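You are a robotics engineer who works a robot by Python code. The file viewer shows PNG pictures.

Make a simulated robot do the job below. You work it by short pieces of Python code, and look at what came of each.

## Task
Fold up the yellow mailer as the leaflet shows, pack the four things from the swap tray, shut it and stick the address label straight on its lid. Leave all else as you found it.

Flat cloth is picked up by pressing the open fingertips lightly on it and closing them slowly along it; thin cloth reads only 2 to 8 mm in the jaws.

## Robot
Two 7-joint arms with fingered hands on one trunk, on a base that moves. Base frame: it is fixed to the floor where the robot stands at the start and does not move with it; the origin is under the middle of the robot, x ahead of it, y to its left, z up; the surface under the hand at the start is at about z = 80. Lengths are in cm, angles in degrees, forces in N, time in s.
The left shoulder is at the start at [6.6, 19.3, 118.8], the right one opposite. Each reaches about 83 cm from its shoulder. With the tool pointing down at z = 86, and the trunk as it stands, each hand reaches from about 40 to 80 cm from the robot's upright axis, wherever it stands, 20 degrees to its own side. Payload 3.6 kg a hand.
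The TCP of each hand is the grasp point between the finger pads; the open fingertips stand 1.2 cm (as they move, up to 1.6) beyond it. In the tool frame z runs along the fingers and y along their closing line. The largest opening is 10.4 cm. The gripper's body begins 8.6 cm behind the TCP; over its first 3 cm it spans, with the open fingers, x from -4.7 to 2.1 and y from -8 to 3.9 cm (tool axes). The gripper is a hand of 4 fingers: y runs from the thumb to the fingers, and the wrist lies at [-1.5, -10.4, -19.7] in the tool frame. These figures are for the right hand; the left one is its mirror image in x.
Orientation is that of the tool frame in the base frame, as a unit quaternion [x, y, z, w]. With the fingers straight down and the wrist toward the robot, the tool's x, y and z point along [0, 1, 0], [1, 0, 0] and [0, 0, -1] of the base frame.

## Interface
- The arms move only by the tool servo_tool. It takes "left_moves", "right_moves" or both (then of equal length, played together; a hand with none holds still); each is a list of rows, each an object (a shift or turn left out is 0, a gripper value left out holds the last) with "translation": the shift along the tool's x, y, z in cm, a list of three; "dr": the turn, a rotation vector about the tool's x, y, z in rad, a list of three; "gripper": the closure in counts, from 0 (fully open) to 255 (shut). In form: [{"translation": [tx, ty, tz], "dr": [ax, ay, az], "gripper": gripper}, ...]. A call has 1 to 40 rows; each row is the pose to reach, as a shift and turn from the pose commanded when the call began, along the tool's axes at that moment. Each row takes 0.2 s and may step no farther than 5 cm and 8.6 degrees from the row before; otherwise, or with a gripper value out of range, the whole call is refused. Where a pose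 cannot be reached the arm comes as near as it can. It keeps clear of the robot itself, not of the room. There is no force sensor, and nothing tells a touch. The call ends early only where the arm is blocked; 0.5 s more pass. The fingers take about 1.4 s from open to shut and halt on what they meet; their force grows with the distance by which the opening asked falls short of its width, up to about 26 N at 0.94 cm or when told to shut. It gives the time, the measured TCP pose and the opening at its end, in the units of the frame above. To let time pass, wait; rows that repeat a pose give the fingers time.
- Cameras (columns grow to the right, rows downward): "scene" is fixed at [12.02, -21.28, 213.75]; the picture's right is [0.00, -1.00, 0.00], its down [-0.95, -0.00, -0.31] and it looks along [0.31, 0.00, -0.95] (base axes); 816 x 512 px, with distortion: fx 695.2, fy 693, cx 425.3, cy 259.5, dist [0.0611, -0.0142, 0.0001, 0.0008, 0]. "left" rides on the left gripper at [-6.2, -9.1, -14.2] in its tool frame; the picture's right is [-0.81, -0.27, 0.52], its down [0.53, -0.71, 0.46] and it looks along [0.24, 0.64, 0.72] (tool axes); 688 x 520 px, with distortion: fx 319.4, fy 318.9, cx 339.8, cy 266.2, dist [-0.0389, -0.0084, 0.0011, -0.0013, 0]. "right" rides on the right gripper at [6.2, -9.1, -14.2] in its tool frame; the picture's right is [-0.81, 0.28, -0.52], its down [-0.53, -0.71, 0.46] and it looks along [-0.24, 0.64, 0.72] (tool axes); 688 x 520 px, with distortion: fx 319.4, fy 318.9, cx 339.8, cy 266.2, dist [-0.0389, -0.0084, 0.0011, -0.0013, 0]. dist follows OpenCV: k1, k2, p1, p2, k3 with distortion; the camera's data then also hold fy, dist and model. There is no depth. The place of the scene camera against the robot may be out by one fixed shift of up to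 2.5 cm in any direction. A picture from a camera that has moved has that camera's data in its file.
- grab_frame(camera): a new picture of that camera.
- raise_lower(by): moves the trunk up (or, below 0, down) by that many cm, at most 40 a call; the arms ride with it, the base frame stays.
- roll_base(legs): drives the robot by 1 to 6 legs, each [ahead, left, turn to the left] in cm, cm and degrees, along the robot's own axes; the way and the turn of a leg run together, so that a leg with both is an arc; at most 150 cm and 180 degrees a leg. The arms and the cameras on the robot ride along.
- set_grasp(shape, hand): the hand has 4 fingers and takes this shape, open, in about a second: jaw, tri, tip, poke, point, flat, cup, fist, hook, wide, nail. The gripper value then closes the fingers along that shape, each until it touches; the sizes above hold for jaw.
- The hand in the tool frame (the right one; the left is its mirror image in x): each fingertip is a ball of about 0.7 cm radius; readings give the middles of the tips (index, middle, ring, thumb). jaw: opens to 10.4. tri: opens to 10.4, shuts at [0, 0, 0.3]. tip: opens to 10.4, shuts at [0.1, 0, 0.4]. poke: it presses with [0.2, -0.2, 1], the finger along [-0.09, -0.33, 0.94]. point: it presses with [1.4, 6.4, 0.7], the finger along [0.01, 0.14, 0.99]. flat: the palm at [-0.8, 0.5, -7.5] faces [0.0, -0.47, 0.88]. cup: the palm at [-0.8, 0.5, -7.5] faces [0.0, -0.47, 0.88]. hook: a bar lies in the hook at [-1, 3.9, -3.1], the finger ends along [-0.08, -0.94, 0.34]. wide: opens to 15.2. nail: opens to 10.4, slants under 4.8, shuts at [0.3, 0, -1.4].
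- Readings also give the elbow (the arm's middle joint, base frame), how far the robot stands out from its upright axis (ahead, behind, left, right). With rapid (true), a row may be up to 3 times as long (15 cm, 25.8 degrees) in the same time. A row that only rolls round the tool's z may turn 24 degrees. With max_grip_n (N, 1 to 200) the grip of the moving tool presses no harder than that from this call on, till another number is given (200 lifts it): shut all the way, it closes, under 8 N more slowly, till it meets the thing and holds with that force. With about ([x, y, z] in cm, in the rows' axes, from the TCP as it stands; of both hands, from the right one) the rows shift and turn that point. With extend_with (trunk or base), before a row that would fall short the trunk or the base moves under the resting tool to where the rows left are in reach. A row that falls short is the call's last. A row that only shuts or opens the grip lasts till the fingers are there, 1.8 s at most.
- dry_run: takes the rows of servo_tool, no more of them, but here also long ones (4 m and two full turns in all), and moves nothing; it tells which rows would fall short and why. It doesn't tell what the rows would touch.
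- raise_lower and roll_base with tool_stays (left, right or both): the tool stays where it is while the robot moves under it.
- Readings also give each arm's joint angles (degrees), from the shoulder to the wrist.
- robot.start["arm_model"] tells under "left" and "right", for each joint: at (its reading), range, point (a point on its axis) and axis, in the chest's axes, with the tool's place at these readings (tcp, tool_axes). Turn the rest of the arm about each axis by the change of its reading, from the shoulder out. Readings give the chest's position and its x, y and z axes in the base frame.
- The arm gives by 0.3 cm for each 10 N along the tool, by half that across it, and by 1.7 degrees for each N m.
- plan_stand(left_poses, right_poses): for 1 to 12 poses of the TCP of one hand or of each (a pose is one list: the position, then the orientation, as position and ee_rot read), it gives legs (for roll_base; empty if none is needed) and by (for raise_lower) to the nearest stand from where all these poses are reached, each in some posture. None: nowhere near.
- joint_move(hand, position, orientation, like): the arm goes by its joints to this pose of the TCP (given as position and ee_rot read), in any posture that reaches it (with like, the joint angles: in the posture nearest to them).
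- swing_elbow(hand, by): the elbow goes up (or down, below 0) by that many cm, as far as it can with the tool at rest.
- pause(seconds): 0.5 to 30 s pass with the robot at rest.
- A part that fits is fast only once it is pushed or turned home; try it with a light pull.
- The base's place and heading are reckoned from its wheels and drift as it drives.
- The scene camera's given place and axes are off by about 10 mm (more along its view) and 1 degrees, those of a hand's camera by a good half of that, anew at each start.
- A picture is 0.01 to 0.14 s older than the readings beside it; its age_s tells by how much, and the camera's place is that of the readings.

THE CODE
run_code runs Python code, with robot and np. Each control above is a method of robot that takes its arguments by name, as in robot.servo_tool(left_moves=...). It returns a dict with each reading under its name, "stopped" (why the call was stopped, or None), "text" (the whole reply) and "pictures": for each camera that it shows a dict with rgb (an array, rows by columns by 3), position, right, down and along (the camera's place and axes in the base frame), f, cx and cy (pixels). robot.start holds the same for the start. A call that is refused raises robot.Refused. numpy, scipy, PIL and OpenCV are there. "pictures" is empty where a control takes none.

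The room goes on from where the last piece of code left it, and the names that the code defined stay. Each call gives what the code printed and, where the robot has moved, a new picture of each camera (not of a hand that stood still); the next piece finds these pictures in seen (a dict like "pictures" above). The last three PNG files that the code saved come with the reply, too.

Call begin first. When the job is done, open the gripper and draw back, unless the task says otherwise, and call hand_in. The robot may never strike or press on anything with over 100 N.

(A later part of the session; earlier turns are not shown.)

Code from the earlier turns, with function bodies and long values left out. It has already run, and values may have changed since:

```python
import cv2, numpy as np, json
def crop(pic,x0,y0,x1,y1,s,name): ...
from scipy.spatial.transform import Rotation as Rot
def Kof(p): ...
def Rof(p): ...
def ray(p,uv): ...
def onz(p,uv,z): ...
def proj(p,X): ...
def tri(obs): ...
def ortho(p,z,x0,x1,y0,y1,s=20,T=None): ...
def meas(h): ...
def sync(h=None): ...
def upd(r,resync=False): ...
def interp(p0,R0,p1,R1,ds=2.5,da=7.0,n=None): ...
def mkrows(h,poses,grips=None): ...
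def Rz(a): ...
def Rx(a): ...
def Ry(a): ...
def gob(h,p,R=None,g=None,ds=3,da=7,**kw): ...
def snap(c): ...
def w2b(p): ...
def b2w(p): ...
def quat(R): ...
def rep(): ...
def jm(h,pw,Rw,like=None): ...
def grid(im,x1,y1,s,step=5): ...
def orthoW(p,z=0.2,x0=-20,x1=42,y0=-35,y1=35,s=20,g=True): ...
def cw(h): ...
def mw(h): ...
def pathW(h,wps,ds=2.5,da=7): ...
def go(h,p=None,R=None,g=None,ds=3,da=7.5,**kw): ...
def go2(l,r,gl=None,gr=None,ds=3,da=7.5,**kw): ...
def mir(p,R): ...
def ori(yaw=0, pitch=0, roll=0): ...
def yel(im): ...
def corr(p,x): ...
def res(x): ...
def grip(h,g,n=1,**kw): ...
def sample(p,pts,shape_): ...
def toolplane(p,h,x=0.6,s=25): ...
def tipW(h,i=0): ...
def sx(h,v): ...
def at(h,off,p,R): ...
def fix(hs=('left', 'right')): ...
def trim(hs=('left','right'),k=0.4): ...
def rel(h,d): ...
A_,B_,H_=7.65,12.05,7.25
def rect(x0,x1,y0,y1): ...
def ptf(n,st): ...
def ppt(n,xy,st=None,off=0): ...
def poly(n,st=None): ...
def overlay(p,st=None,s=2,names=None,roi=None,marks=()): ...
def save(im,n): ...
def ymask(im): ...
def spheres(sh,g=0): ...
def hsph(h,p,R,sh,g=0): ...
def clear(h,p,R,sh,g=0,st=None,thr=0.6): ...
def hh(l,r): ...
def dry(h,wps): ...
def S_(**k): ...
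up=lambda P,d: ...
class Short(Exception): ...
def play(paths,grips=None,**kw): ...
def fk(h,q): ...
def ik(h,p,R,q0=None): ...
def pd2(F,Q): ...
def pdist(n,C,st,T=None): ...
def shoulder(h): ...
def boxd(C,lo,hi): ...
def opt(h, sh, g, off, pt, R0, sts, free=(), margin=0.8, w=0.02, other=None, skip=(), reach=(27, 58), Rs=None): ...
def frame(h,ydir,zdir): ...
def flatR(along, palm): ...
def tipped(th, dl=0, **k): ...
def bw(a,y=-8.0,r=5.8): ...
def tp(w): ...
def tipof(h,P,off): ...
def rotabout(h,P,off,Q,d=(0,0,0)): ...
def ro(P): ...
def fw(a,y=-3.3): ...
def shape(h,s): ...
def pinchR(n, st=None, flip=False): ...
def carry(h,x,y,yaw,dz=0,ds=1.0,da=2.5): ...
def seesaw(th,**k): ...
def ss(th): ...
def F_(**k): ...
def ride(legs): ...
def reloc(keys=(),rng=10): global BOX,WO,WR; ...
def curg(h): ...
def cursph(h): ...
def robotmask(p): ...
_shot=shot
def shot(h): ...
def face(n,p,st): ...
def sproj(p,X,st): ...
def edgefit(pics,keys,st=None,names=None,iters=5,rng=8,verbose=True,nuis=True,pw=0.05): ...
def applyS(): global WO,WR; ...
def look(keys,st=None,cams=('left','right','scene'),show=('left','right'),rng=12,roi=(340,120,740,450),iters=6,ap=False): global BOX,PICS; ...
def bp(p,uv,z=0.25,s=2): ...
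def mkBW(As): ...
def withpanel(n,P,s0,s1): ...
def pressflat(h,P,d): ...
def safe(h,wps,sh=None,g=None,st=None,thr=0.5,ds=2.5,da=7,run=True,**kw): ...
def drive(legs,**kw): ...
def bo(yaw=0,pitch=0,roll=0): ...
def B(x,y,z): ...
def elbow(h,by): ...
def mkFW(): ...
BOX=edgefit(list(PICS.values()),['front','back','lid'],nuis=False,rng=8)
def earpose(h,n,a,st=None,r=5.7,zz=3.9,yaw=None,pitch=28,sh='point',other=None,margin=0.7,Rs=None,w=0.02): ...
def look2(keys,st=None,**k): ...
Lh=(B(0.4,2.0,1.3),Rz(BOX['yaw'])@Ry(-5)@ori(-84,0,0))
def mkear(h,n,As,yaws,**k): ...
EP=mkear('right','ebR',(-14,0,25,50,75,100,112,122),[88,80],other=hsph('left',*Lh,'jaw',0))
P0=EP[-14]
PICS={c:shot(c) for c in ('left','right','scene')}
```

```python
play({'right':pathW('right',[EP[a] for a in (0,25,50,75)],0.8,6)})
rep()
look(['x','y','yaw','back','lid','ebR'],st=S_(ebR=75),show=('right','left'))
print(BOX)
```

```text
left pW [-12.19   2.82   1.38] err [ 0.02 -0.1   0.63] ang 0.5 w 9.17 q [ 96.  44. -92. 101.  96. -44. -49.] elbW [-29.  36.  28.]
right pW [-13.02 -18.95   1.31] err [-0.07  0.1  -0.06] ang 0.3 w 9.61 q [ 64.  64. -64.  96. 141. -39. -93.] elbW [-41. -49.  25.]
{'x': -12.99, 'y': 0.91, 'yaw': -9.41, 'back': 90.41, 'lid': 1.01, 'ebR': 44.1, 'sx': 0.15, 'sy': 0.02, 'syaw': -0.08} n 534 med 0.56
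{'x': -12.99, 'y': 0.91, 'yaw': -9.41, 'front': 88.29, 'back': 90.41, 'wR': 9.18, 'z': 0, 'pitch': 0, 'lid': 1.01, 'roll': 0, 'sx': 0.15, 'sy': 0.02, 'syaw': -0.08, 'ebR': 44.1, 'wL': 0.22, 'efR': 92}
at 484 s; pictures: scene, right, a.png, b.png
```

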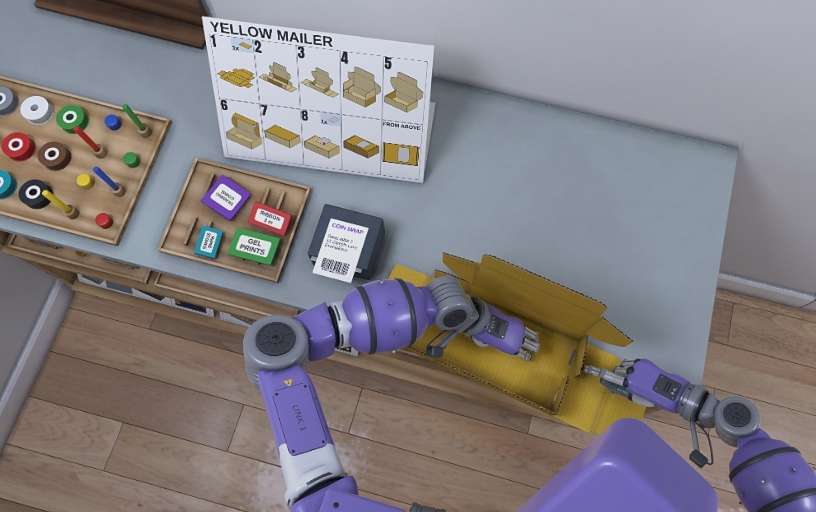

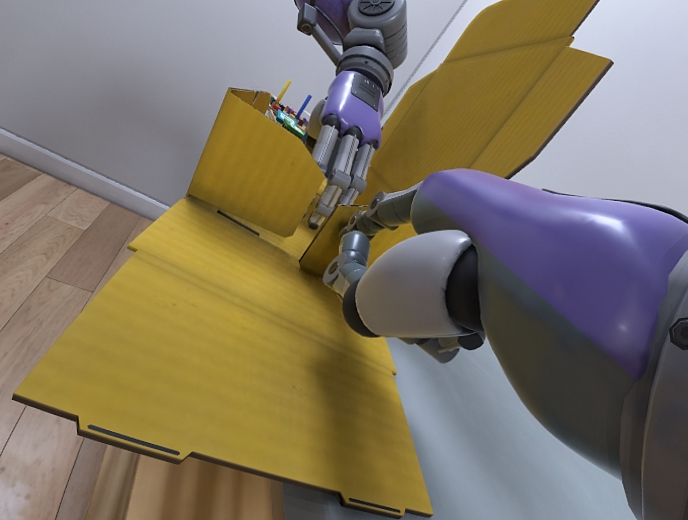

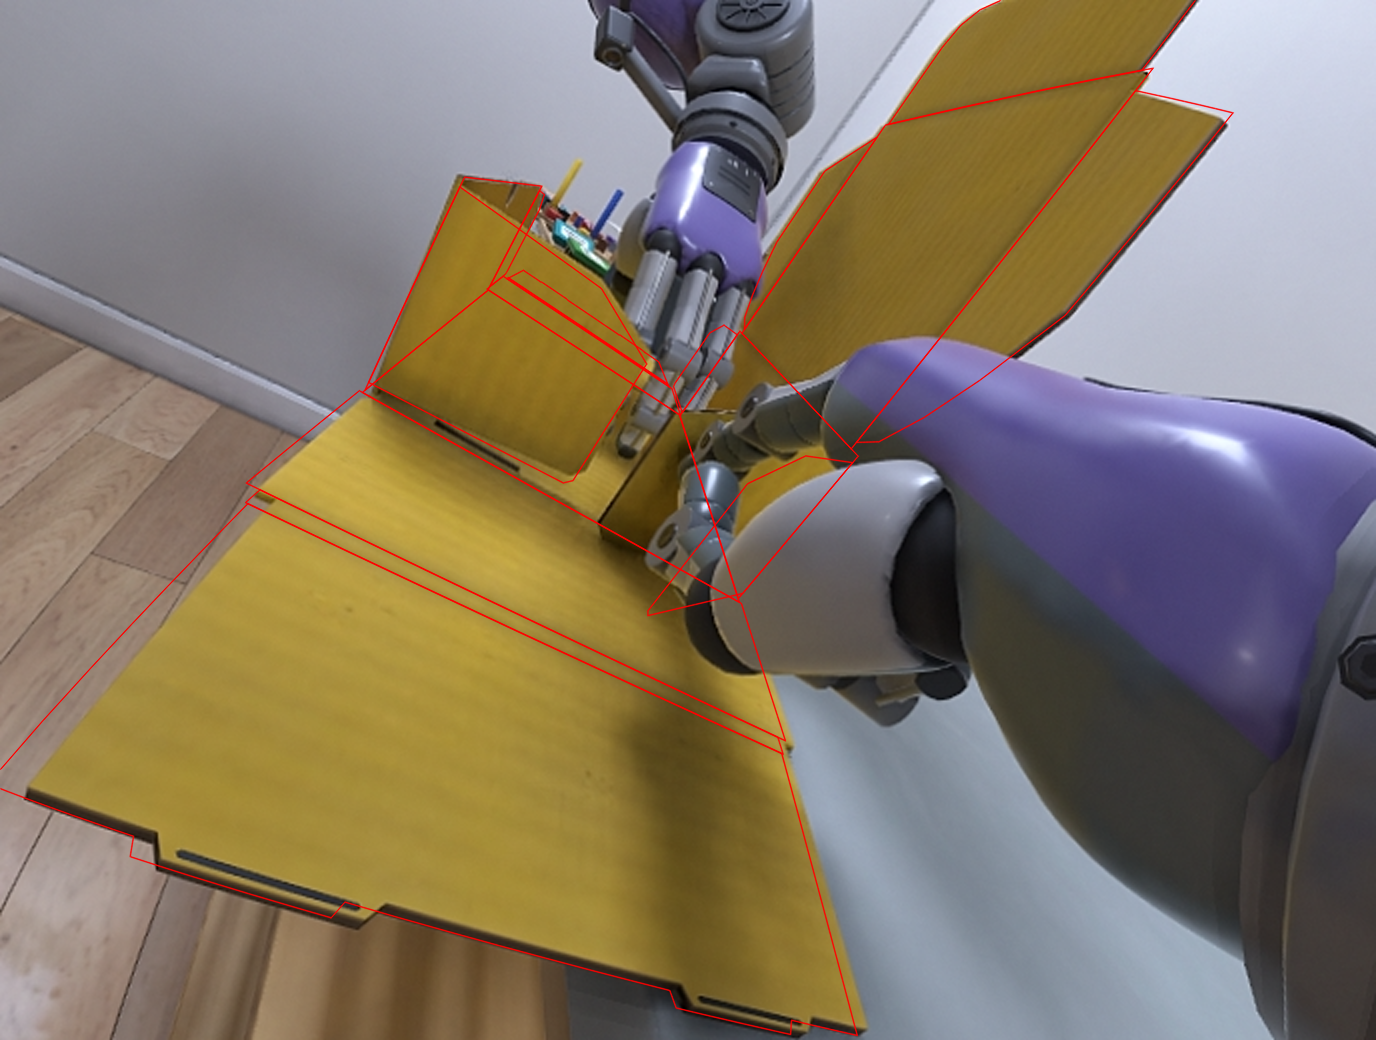

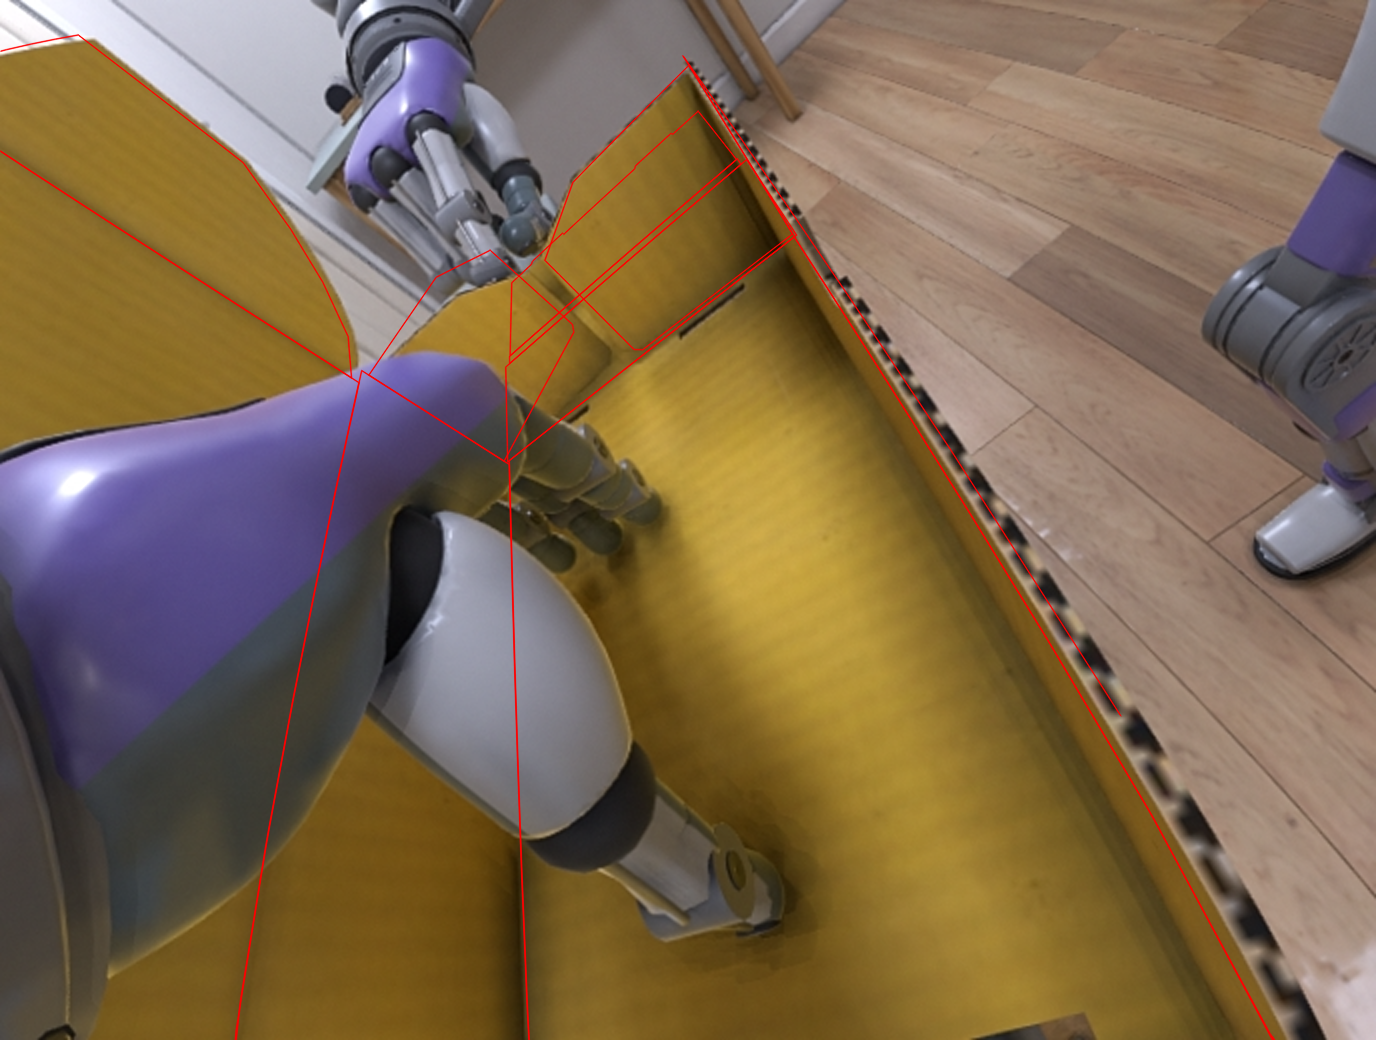

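```python
BOX['ebR']=75
def lerpP(P,Q,t):
    return (P[0]+(Q[0]-P[0])*t, Rot.from_rotvec(Rot.from_matrix(Q[1]@P[1].T).as_rotvec()*t).as_matrix()@P[1])
E119=lerpP(EP[112],EP[122],0.7)
play({'right':pathW('right',[EP[100],EP[112],E119,E119],0.7,6)})
rep()
s1=shot('right')
play({'right':pathW('right',[EP[112],EP[100],EP[75],up(EP[75],[-1,-4,2])],1.0,6)})
BOX['ebR']=88
PICS={c:shot(c) for c in ('left','right','scene')}
save(overlay(s1,S_(ebR=119)),'a');save(overlay(PICS['right']),'b');save(overlay(PICS['left']),'c')
```

```text
left pW [-12.2    2.81   1.38] err [ 0.01 -0.11  0.63] ang 0.6 w 9.21 q [ 96.  44. -92. 101.  96. -44. -48.] elbW [-29.  36.  28.]
right pW [-12.57 -14.94   1.31] err [ 0.06 -0.18 -0.06] ang 0.3 w 0.02 q [ 66.  61. -68. 101. 134. -30. -84.] elbW [-39. -48.  24.]
at 492 s; pictures: scene, right, a.png, b.png, c.png
```

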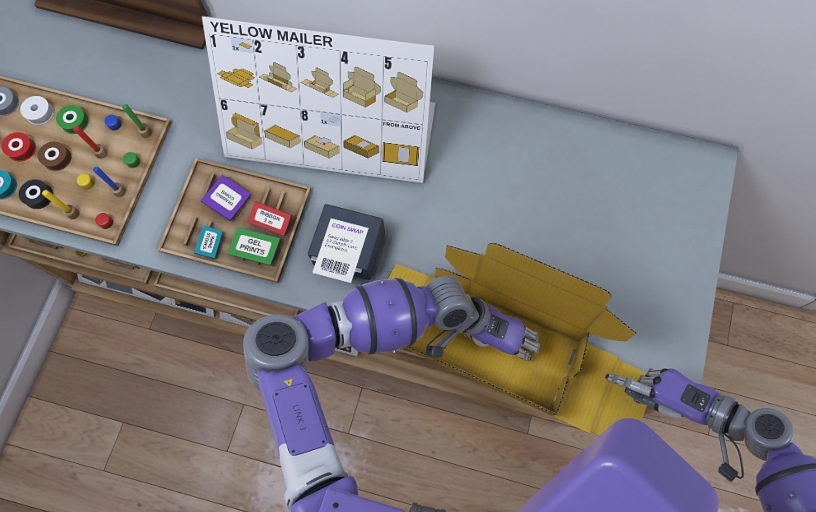

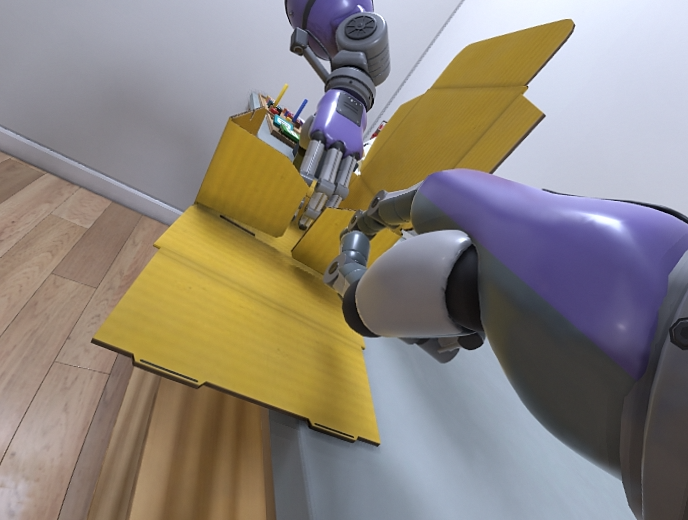

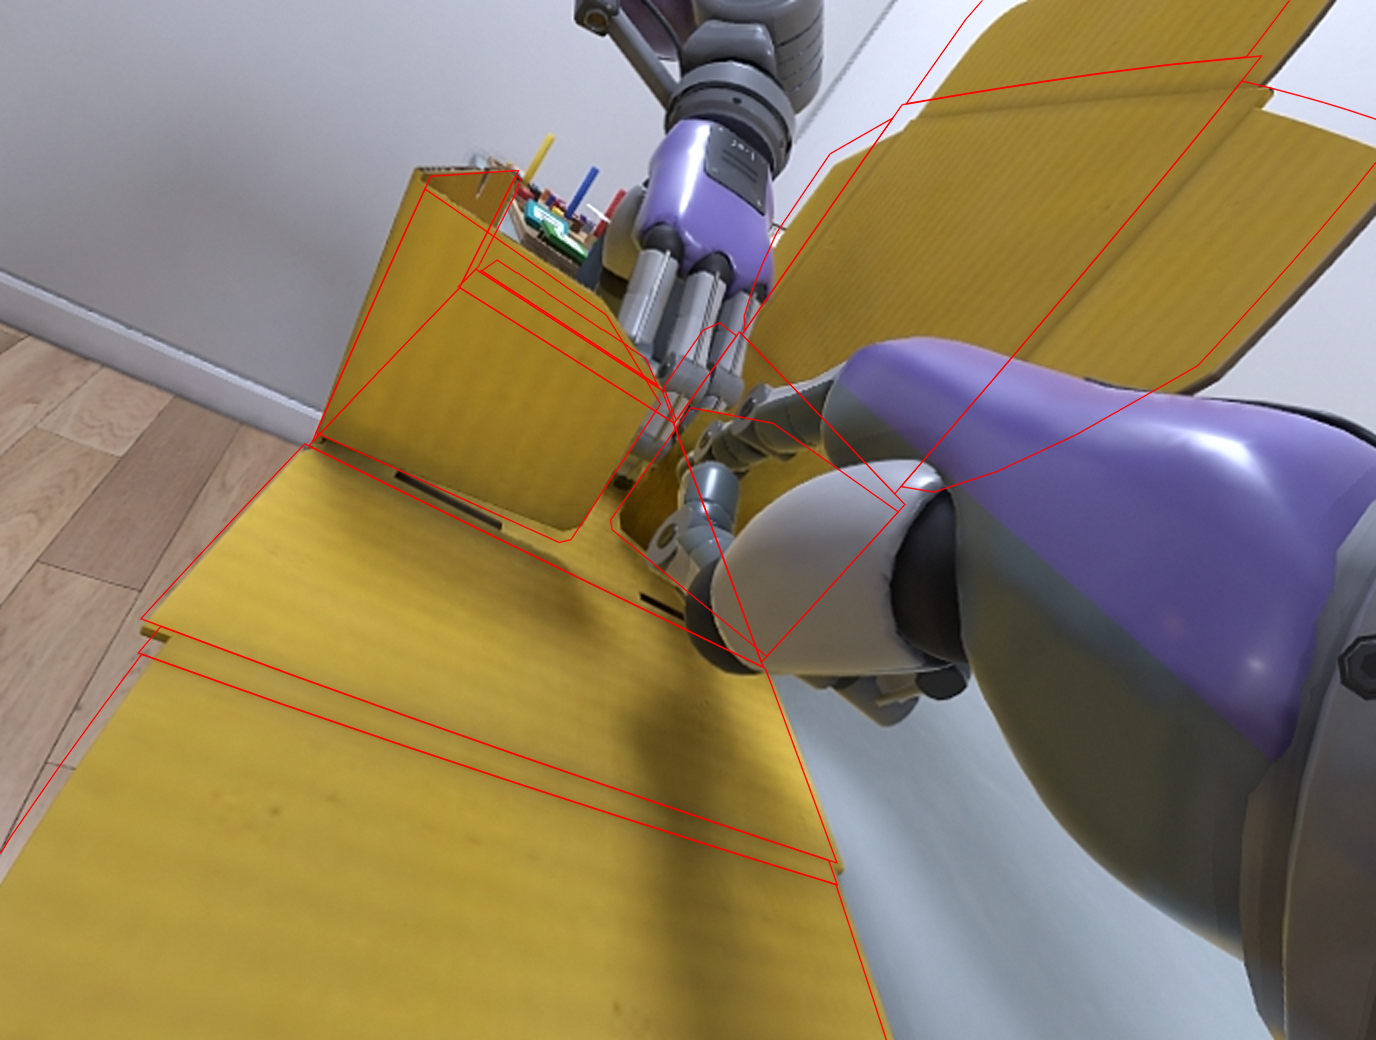

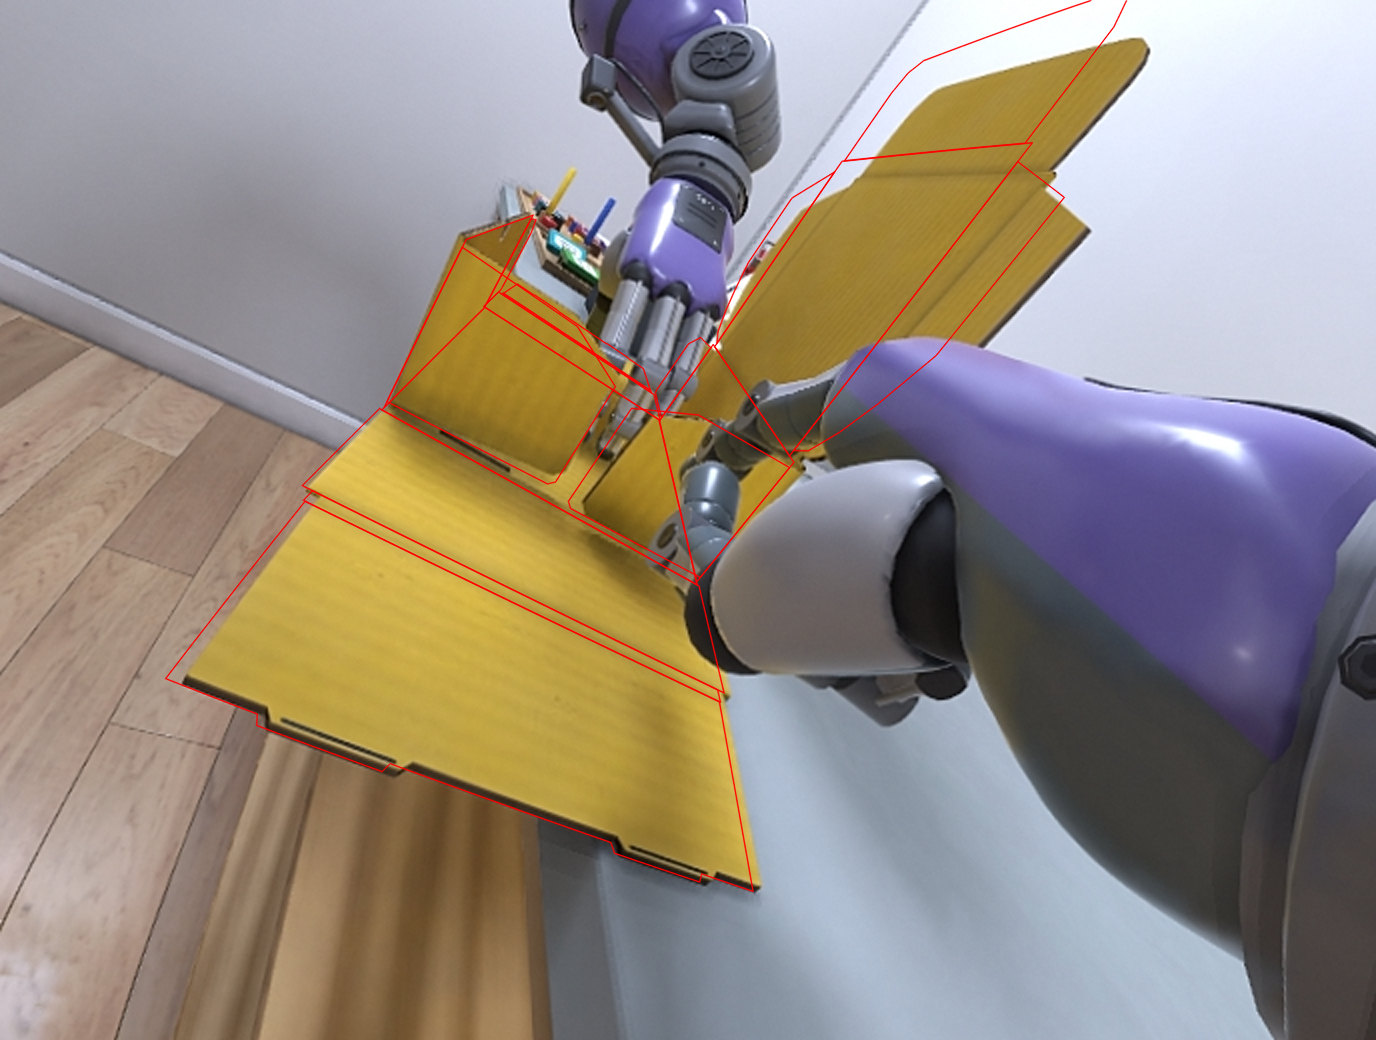

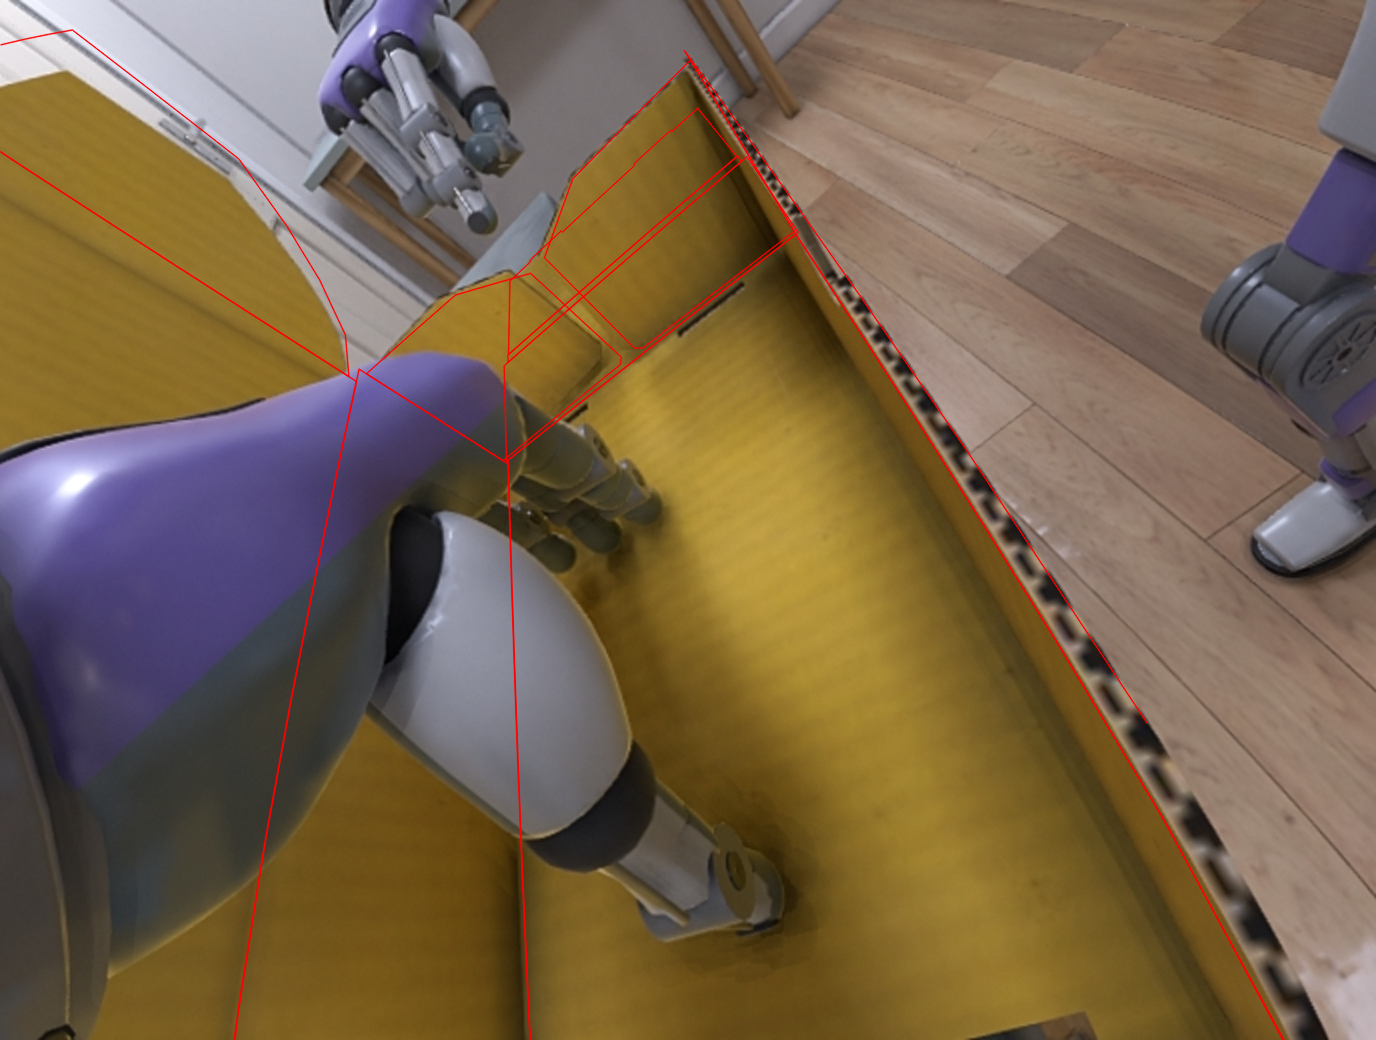

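```python
BOX=edgefit(list(PICS.values()),['x','y','yaw','back','lid','wR'],st=S_(back=85,ebR=85),rng=14,iters=6)
save(overlay(PICS['right']),'a');save(overlay(PICS['left']),'b');save(overlay(_shot('scene'),s=4,roi=(420,220,680,450)),'c')
```

```text
{'x': -12.87, 'y': 0.92, 'yaw': -9.36, 'back': 86.42, 'lid': 0.63, 'wR': 10.11, 'sx': 0.05, 'sy': -0.04, 'syaw': -0.12} n 628 med 0.69
at 494 s; pictures: a.png, b.png, c.png
```

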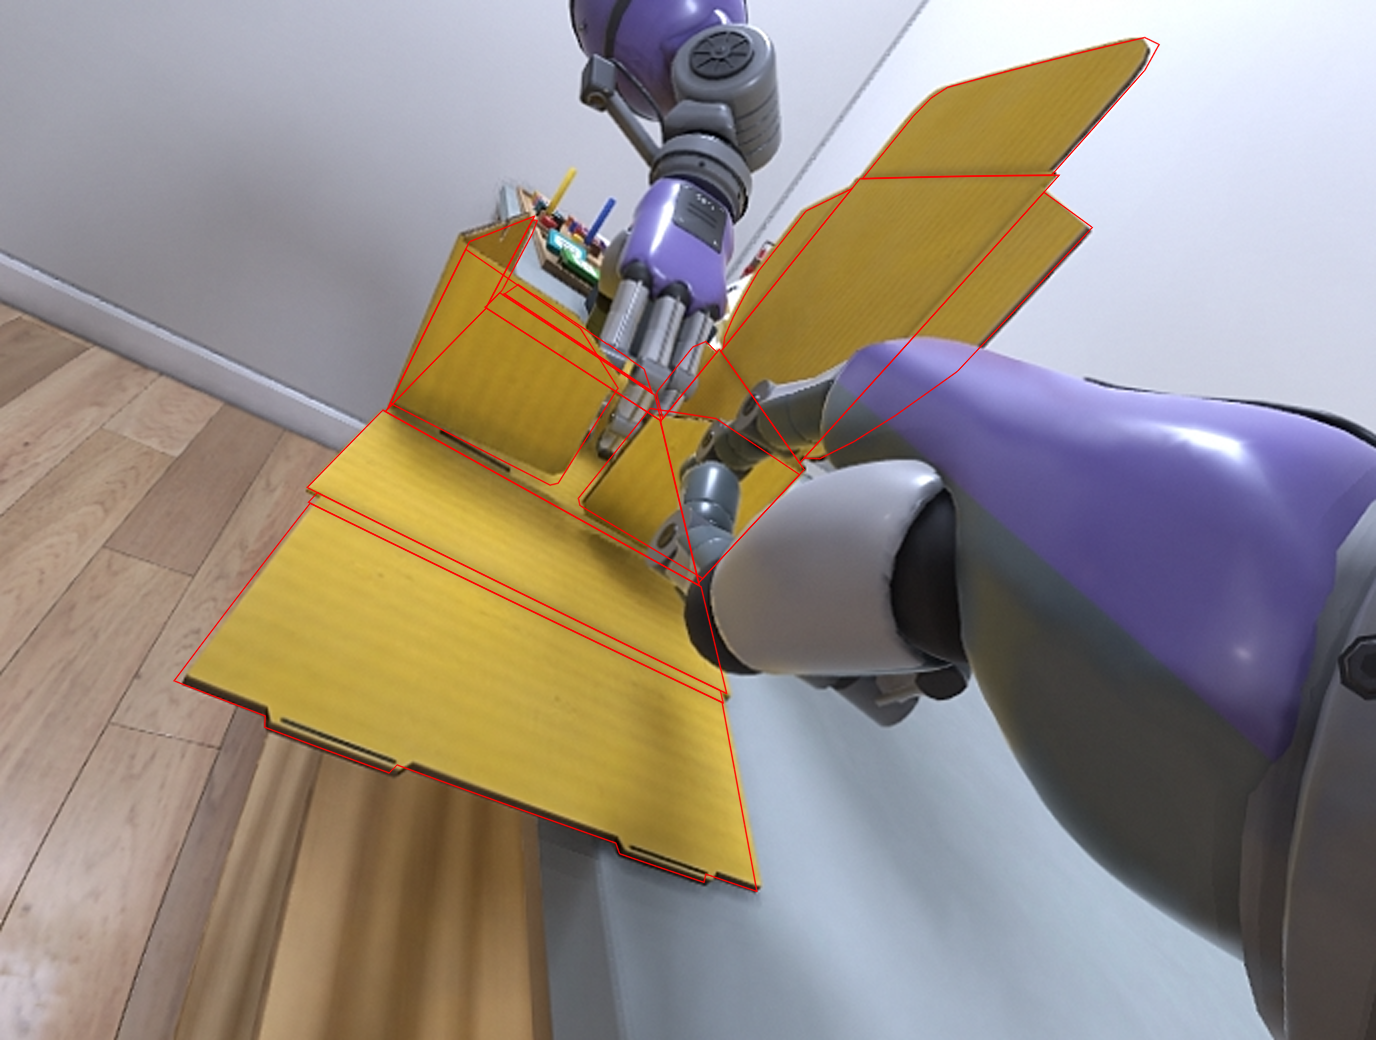

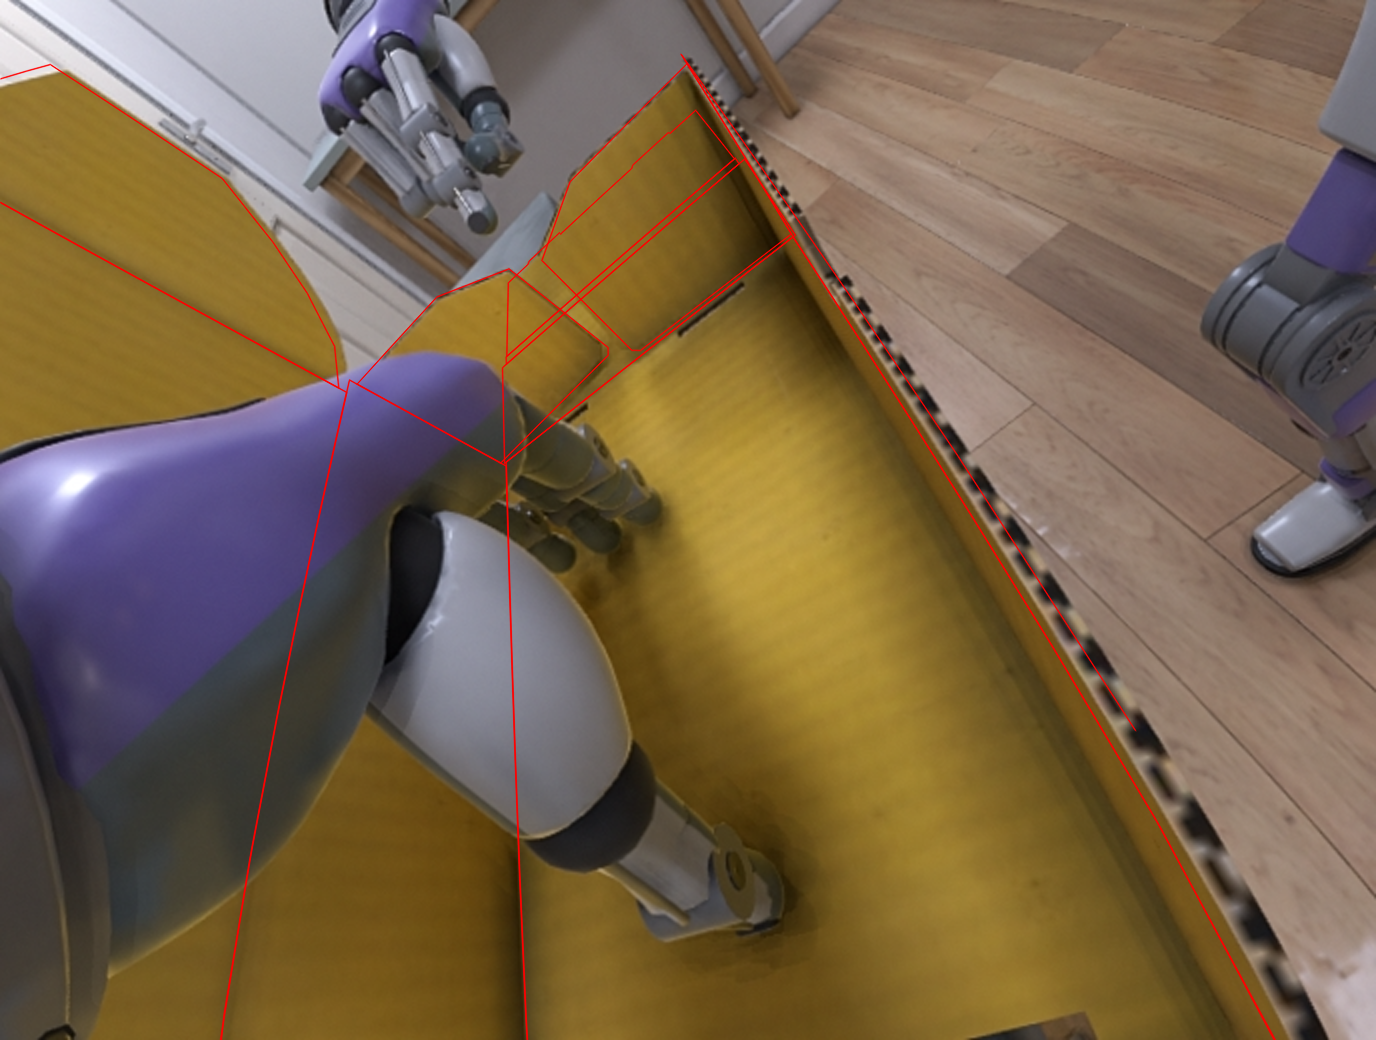

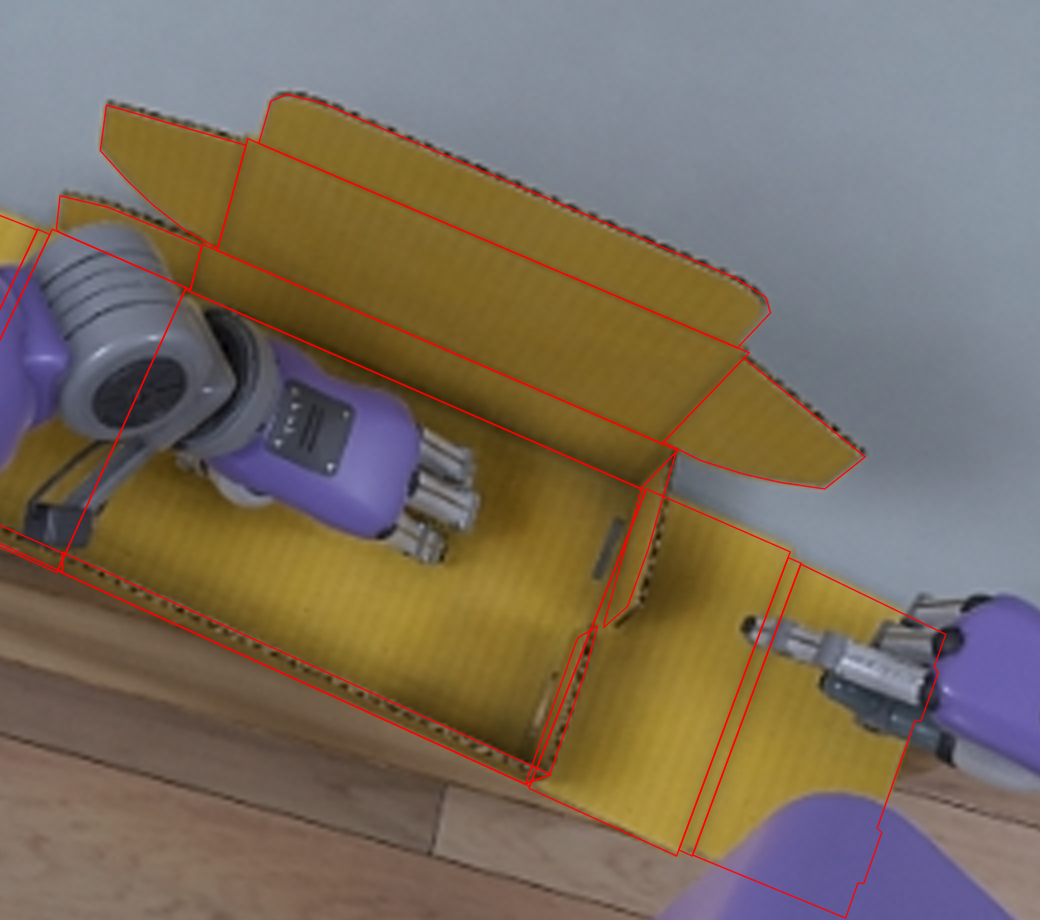

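```python
E124=lerpP(EP[112],EP[122],1.2)
play({'right':pathW('right',[EP[75],EP[100],EP[112],E124,E124],0.9,6)})
play({'right':pathW('right',[EP[112],EP[100],EP[75],up(EP[75],[-1,-4,2])],1.2,6)})
look(['x','y','yaw','back','lid'],st=S_(ebR=87),show=('right','scene'),roi=(420,220,680,450))
```

```text
{'x': -12.93, 'y': 0.96, 'yaw': -9.38, 'back': 84.16, 'lid': 0.08, 'sx': 0.08, 'sy': -0.05, 'syaw': -0.06} n 666 med 0.76
at 505 s; pictures: scene, a.png, b.png
```

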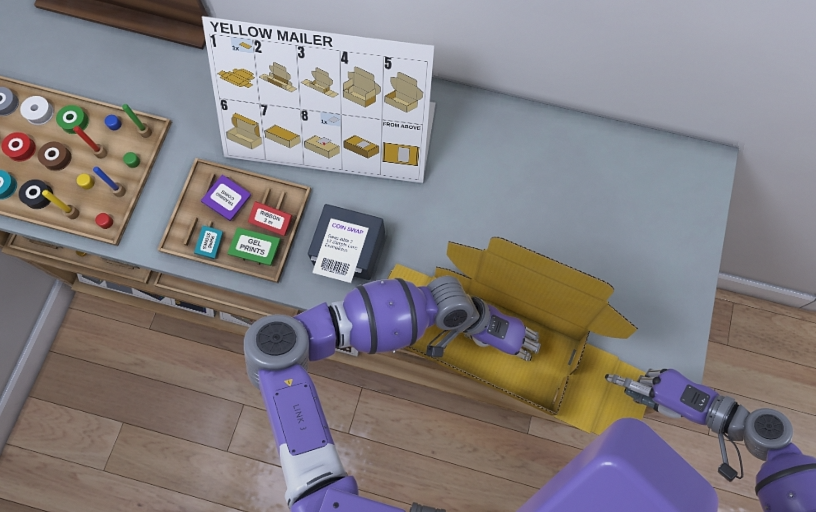

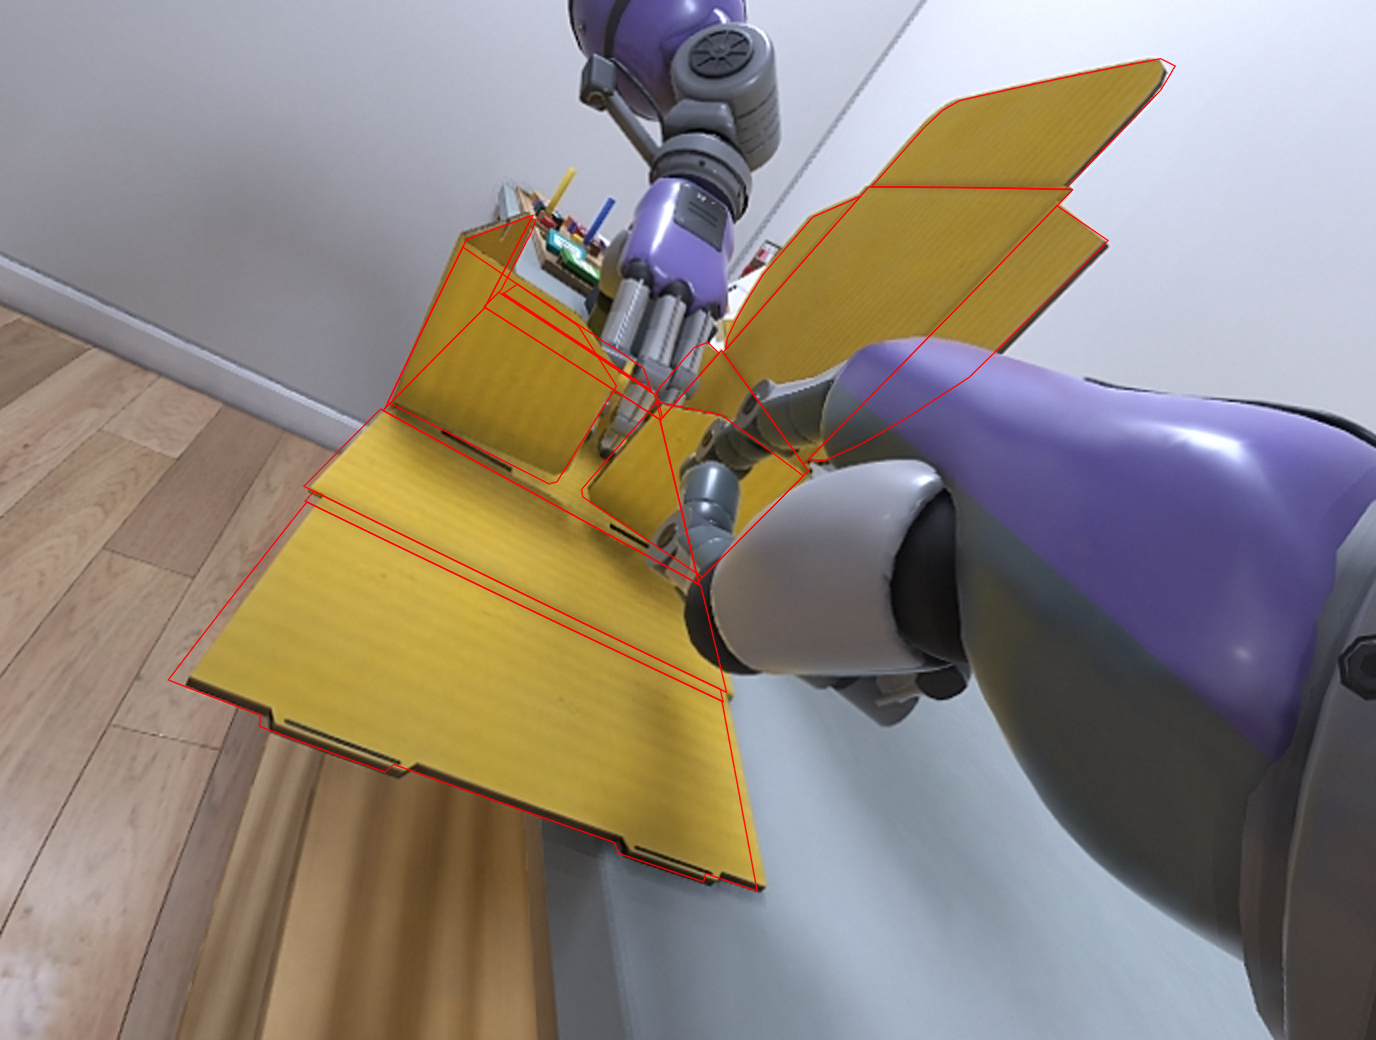

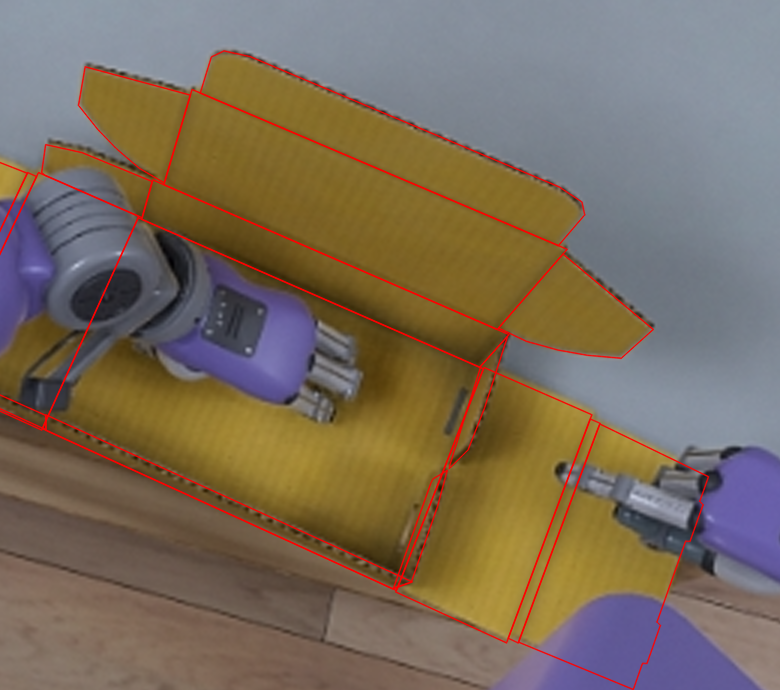

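```python
go('left',*up(Lh,[0,0,1.0]),ds=0.6);trim('left')
p,R=cw('left')
safe('left',[(p+[-1,0,10],R),(np.array([-20,20,14.]),ori(-70,15))],thr=0.3)
rep()
p,R=cw('right')
safe('right',[(p+[-5,-1,7],R)])
shape('right','jaw')
rep()
G=(ppt('front',(-(A_+4.6),-1.5),BOX),pinchR('front'))
print(G, ik('right',*G)[:2], clear('right',*G,'jaw',60))
```

```text
left pW [-20.09  20.11  13.73] err [-0.06  0.07 -0.16] ang 0.2 w 9.58 q [ 95.  91. -82. 123. 128. -41. -63.] elbW [-49.  48.  37.]
right pW [-14.05 -23.23   3.38] err [-0.09 -0.18  0.01] ang 0.2 w 9.58 q [ 61.  70. -60.  97. 145. -44. -96.] elbW [-43. -51.  27.]
left pW [-20.09  20.09  13.72] err [-0.05  0.05 -0.17] ang 0.3 w 9.58 q [ 95.  91. -82. 123. 128. -41. -62.] elbW [-49.  47.  37.]
right pW [-18.93 -23.98  10.21] err [ 0.04  0.03 -0.09] ang 0.1 w 10.23 q [ 58.  85. -56. 114. 151. -40. -94.] elbW [-47. -53.  34.]
(array([-20.86,   0.75,   4.75]), array([[ 0.16,  0.99,  0.03],
       [ 0.99, -0.16, -0.  ],
       [ 0.  ,  0.03, -1.  ]])) (array([  40.,    0.,  -55.,  125.,  153.,  112., -129.]), 0.0) []
at 515 s; pictures: scene, right, left
```

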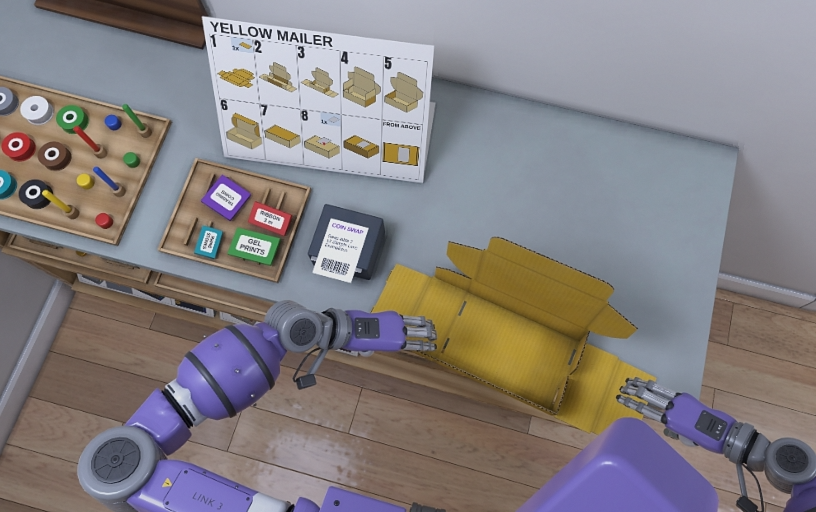

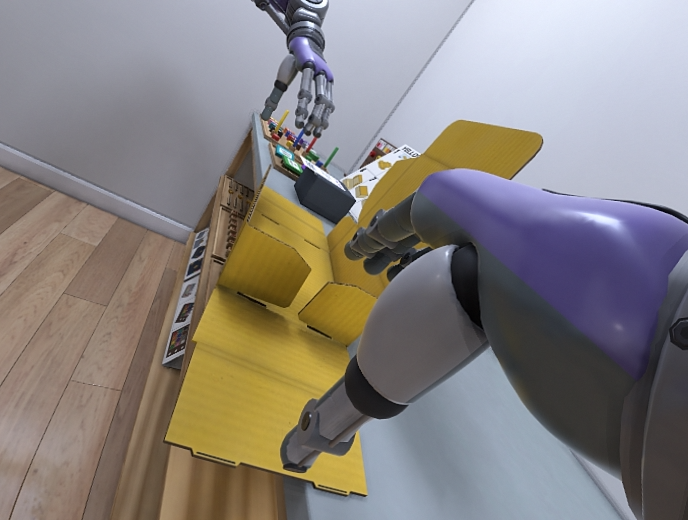

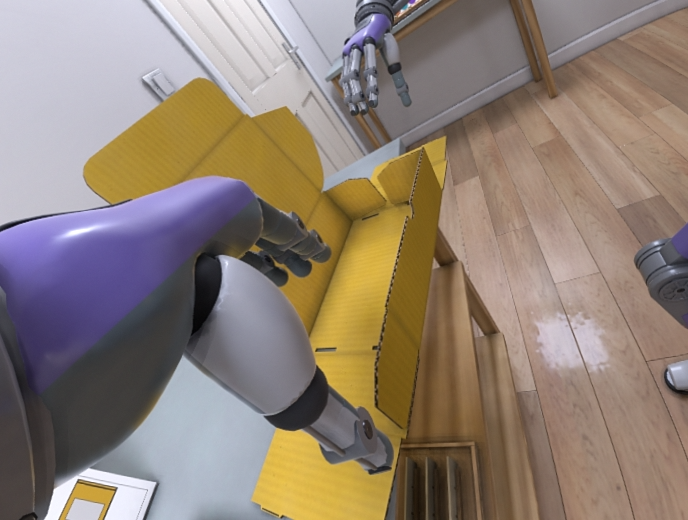

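```python
look(['x','y','yaw','back','lid','front'],show=())
G=(ppt('front',(-(A_+4.6),-2.5),BOX),pinchR('front'))
p,R=cw('right')
try:
    safe('right',[(p+[0,4,2],R),up(G,[0,-3,7.5]),G],g=60,run=False);print('ok')
except Short: pass
```

```text
{'x': -13.08, 'y': 0.73, 'yaw': -9.22, 'back': 82.81, 'lid': 1.73, 'front': 82.45, 'sx': 0.18, 'sy': 0.15, 'syaw': -0.05} n 990 med 0.86
DRY right ['right hand would fall short: row 7, 8, 9, 10, 11, 12, 13, 14, 15, 16, 17, 18, 19 (row 7: joint 4 at its end (1 is at the shoulder); short by 0.6 cm and 3.0 degrees; another posture of the arm reaches the last pose; with extend_with the robot looks for a place from which the rows are in reach)']
at 520 s; pictures: scene
```

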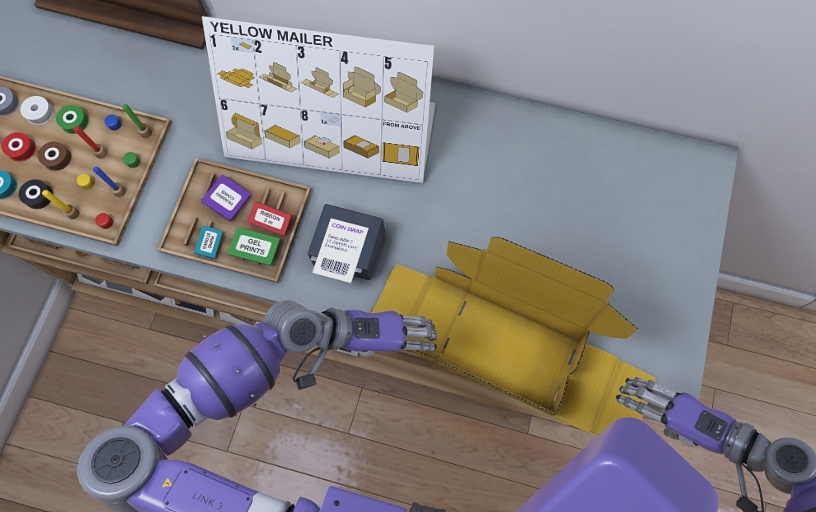

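```python
drive([[-9,0,0]])
sync('left');sync('right');rep()
look(['x','y','yaw','back','lid','front'],st=S_(front=87),ap=True)
```

```text
[] chestW [-62.38  -2.98  38.45] heading 0.2
left pW [-29.55  20.16  13.84] err [0. 0. 0.] ang 0.0 w 9.58 q [ 95.  91. -82. 123. 128. -41. -62.] elbW [-59.  47.  37.]
right pW [-28.35 -23.8   10.26] err [0. 0. 0.] ang 0.0 w 10.23 q [ 58.  85. -56. 114. 151. -40. -94.] elbW [-56. -53.  34.]
{'x': -13.21, 'y': 0.89, 'yaw': -9.44, 'back': 82.3, 'lid': 2.72, 'front': 86.57, 'sx': 0.34, 'sy': 0.03, 'syaw': 0.09} n 798 med 0.57
at 525 s; pictures: scene, right, left, a.png, b.png
```

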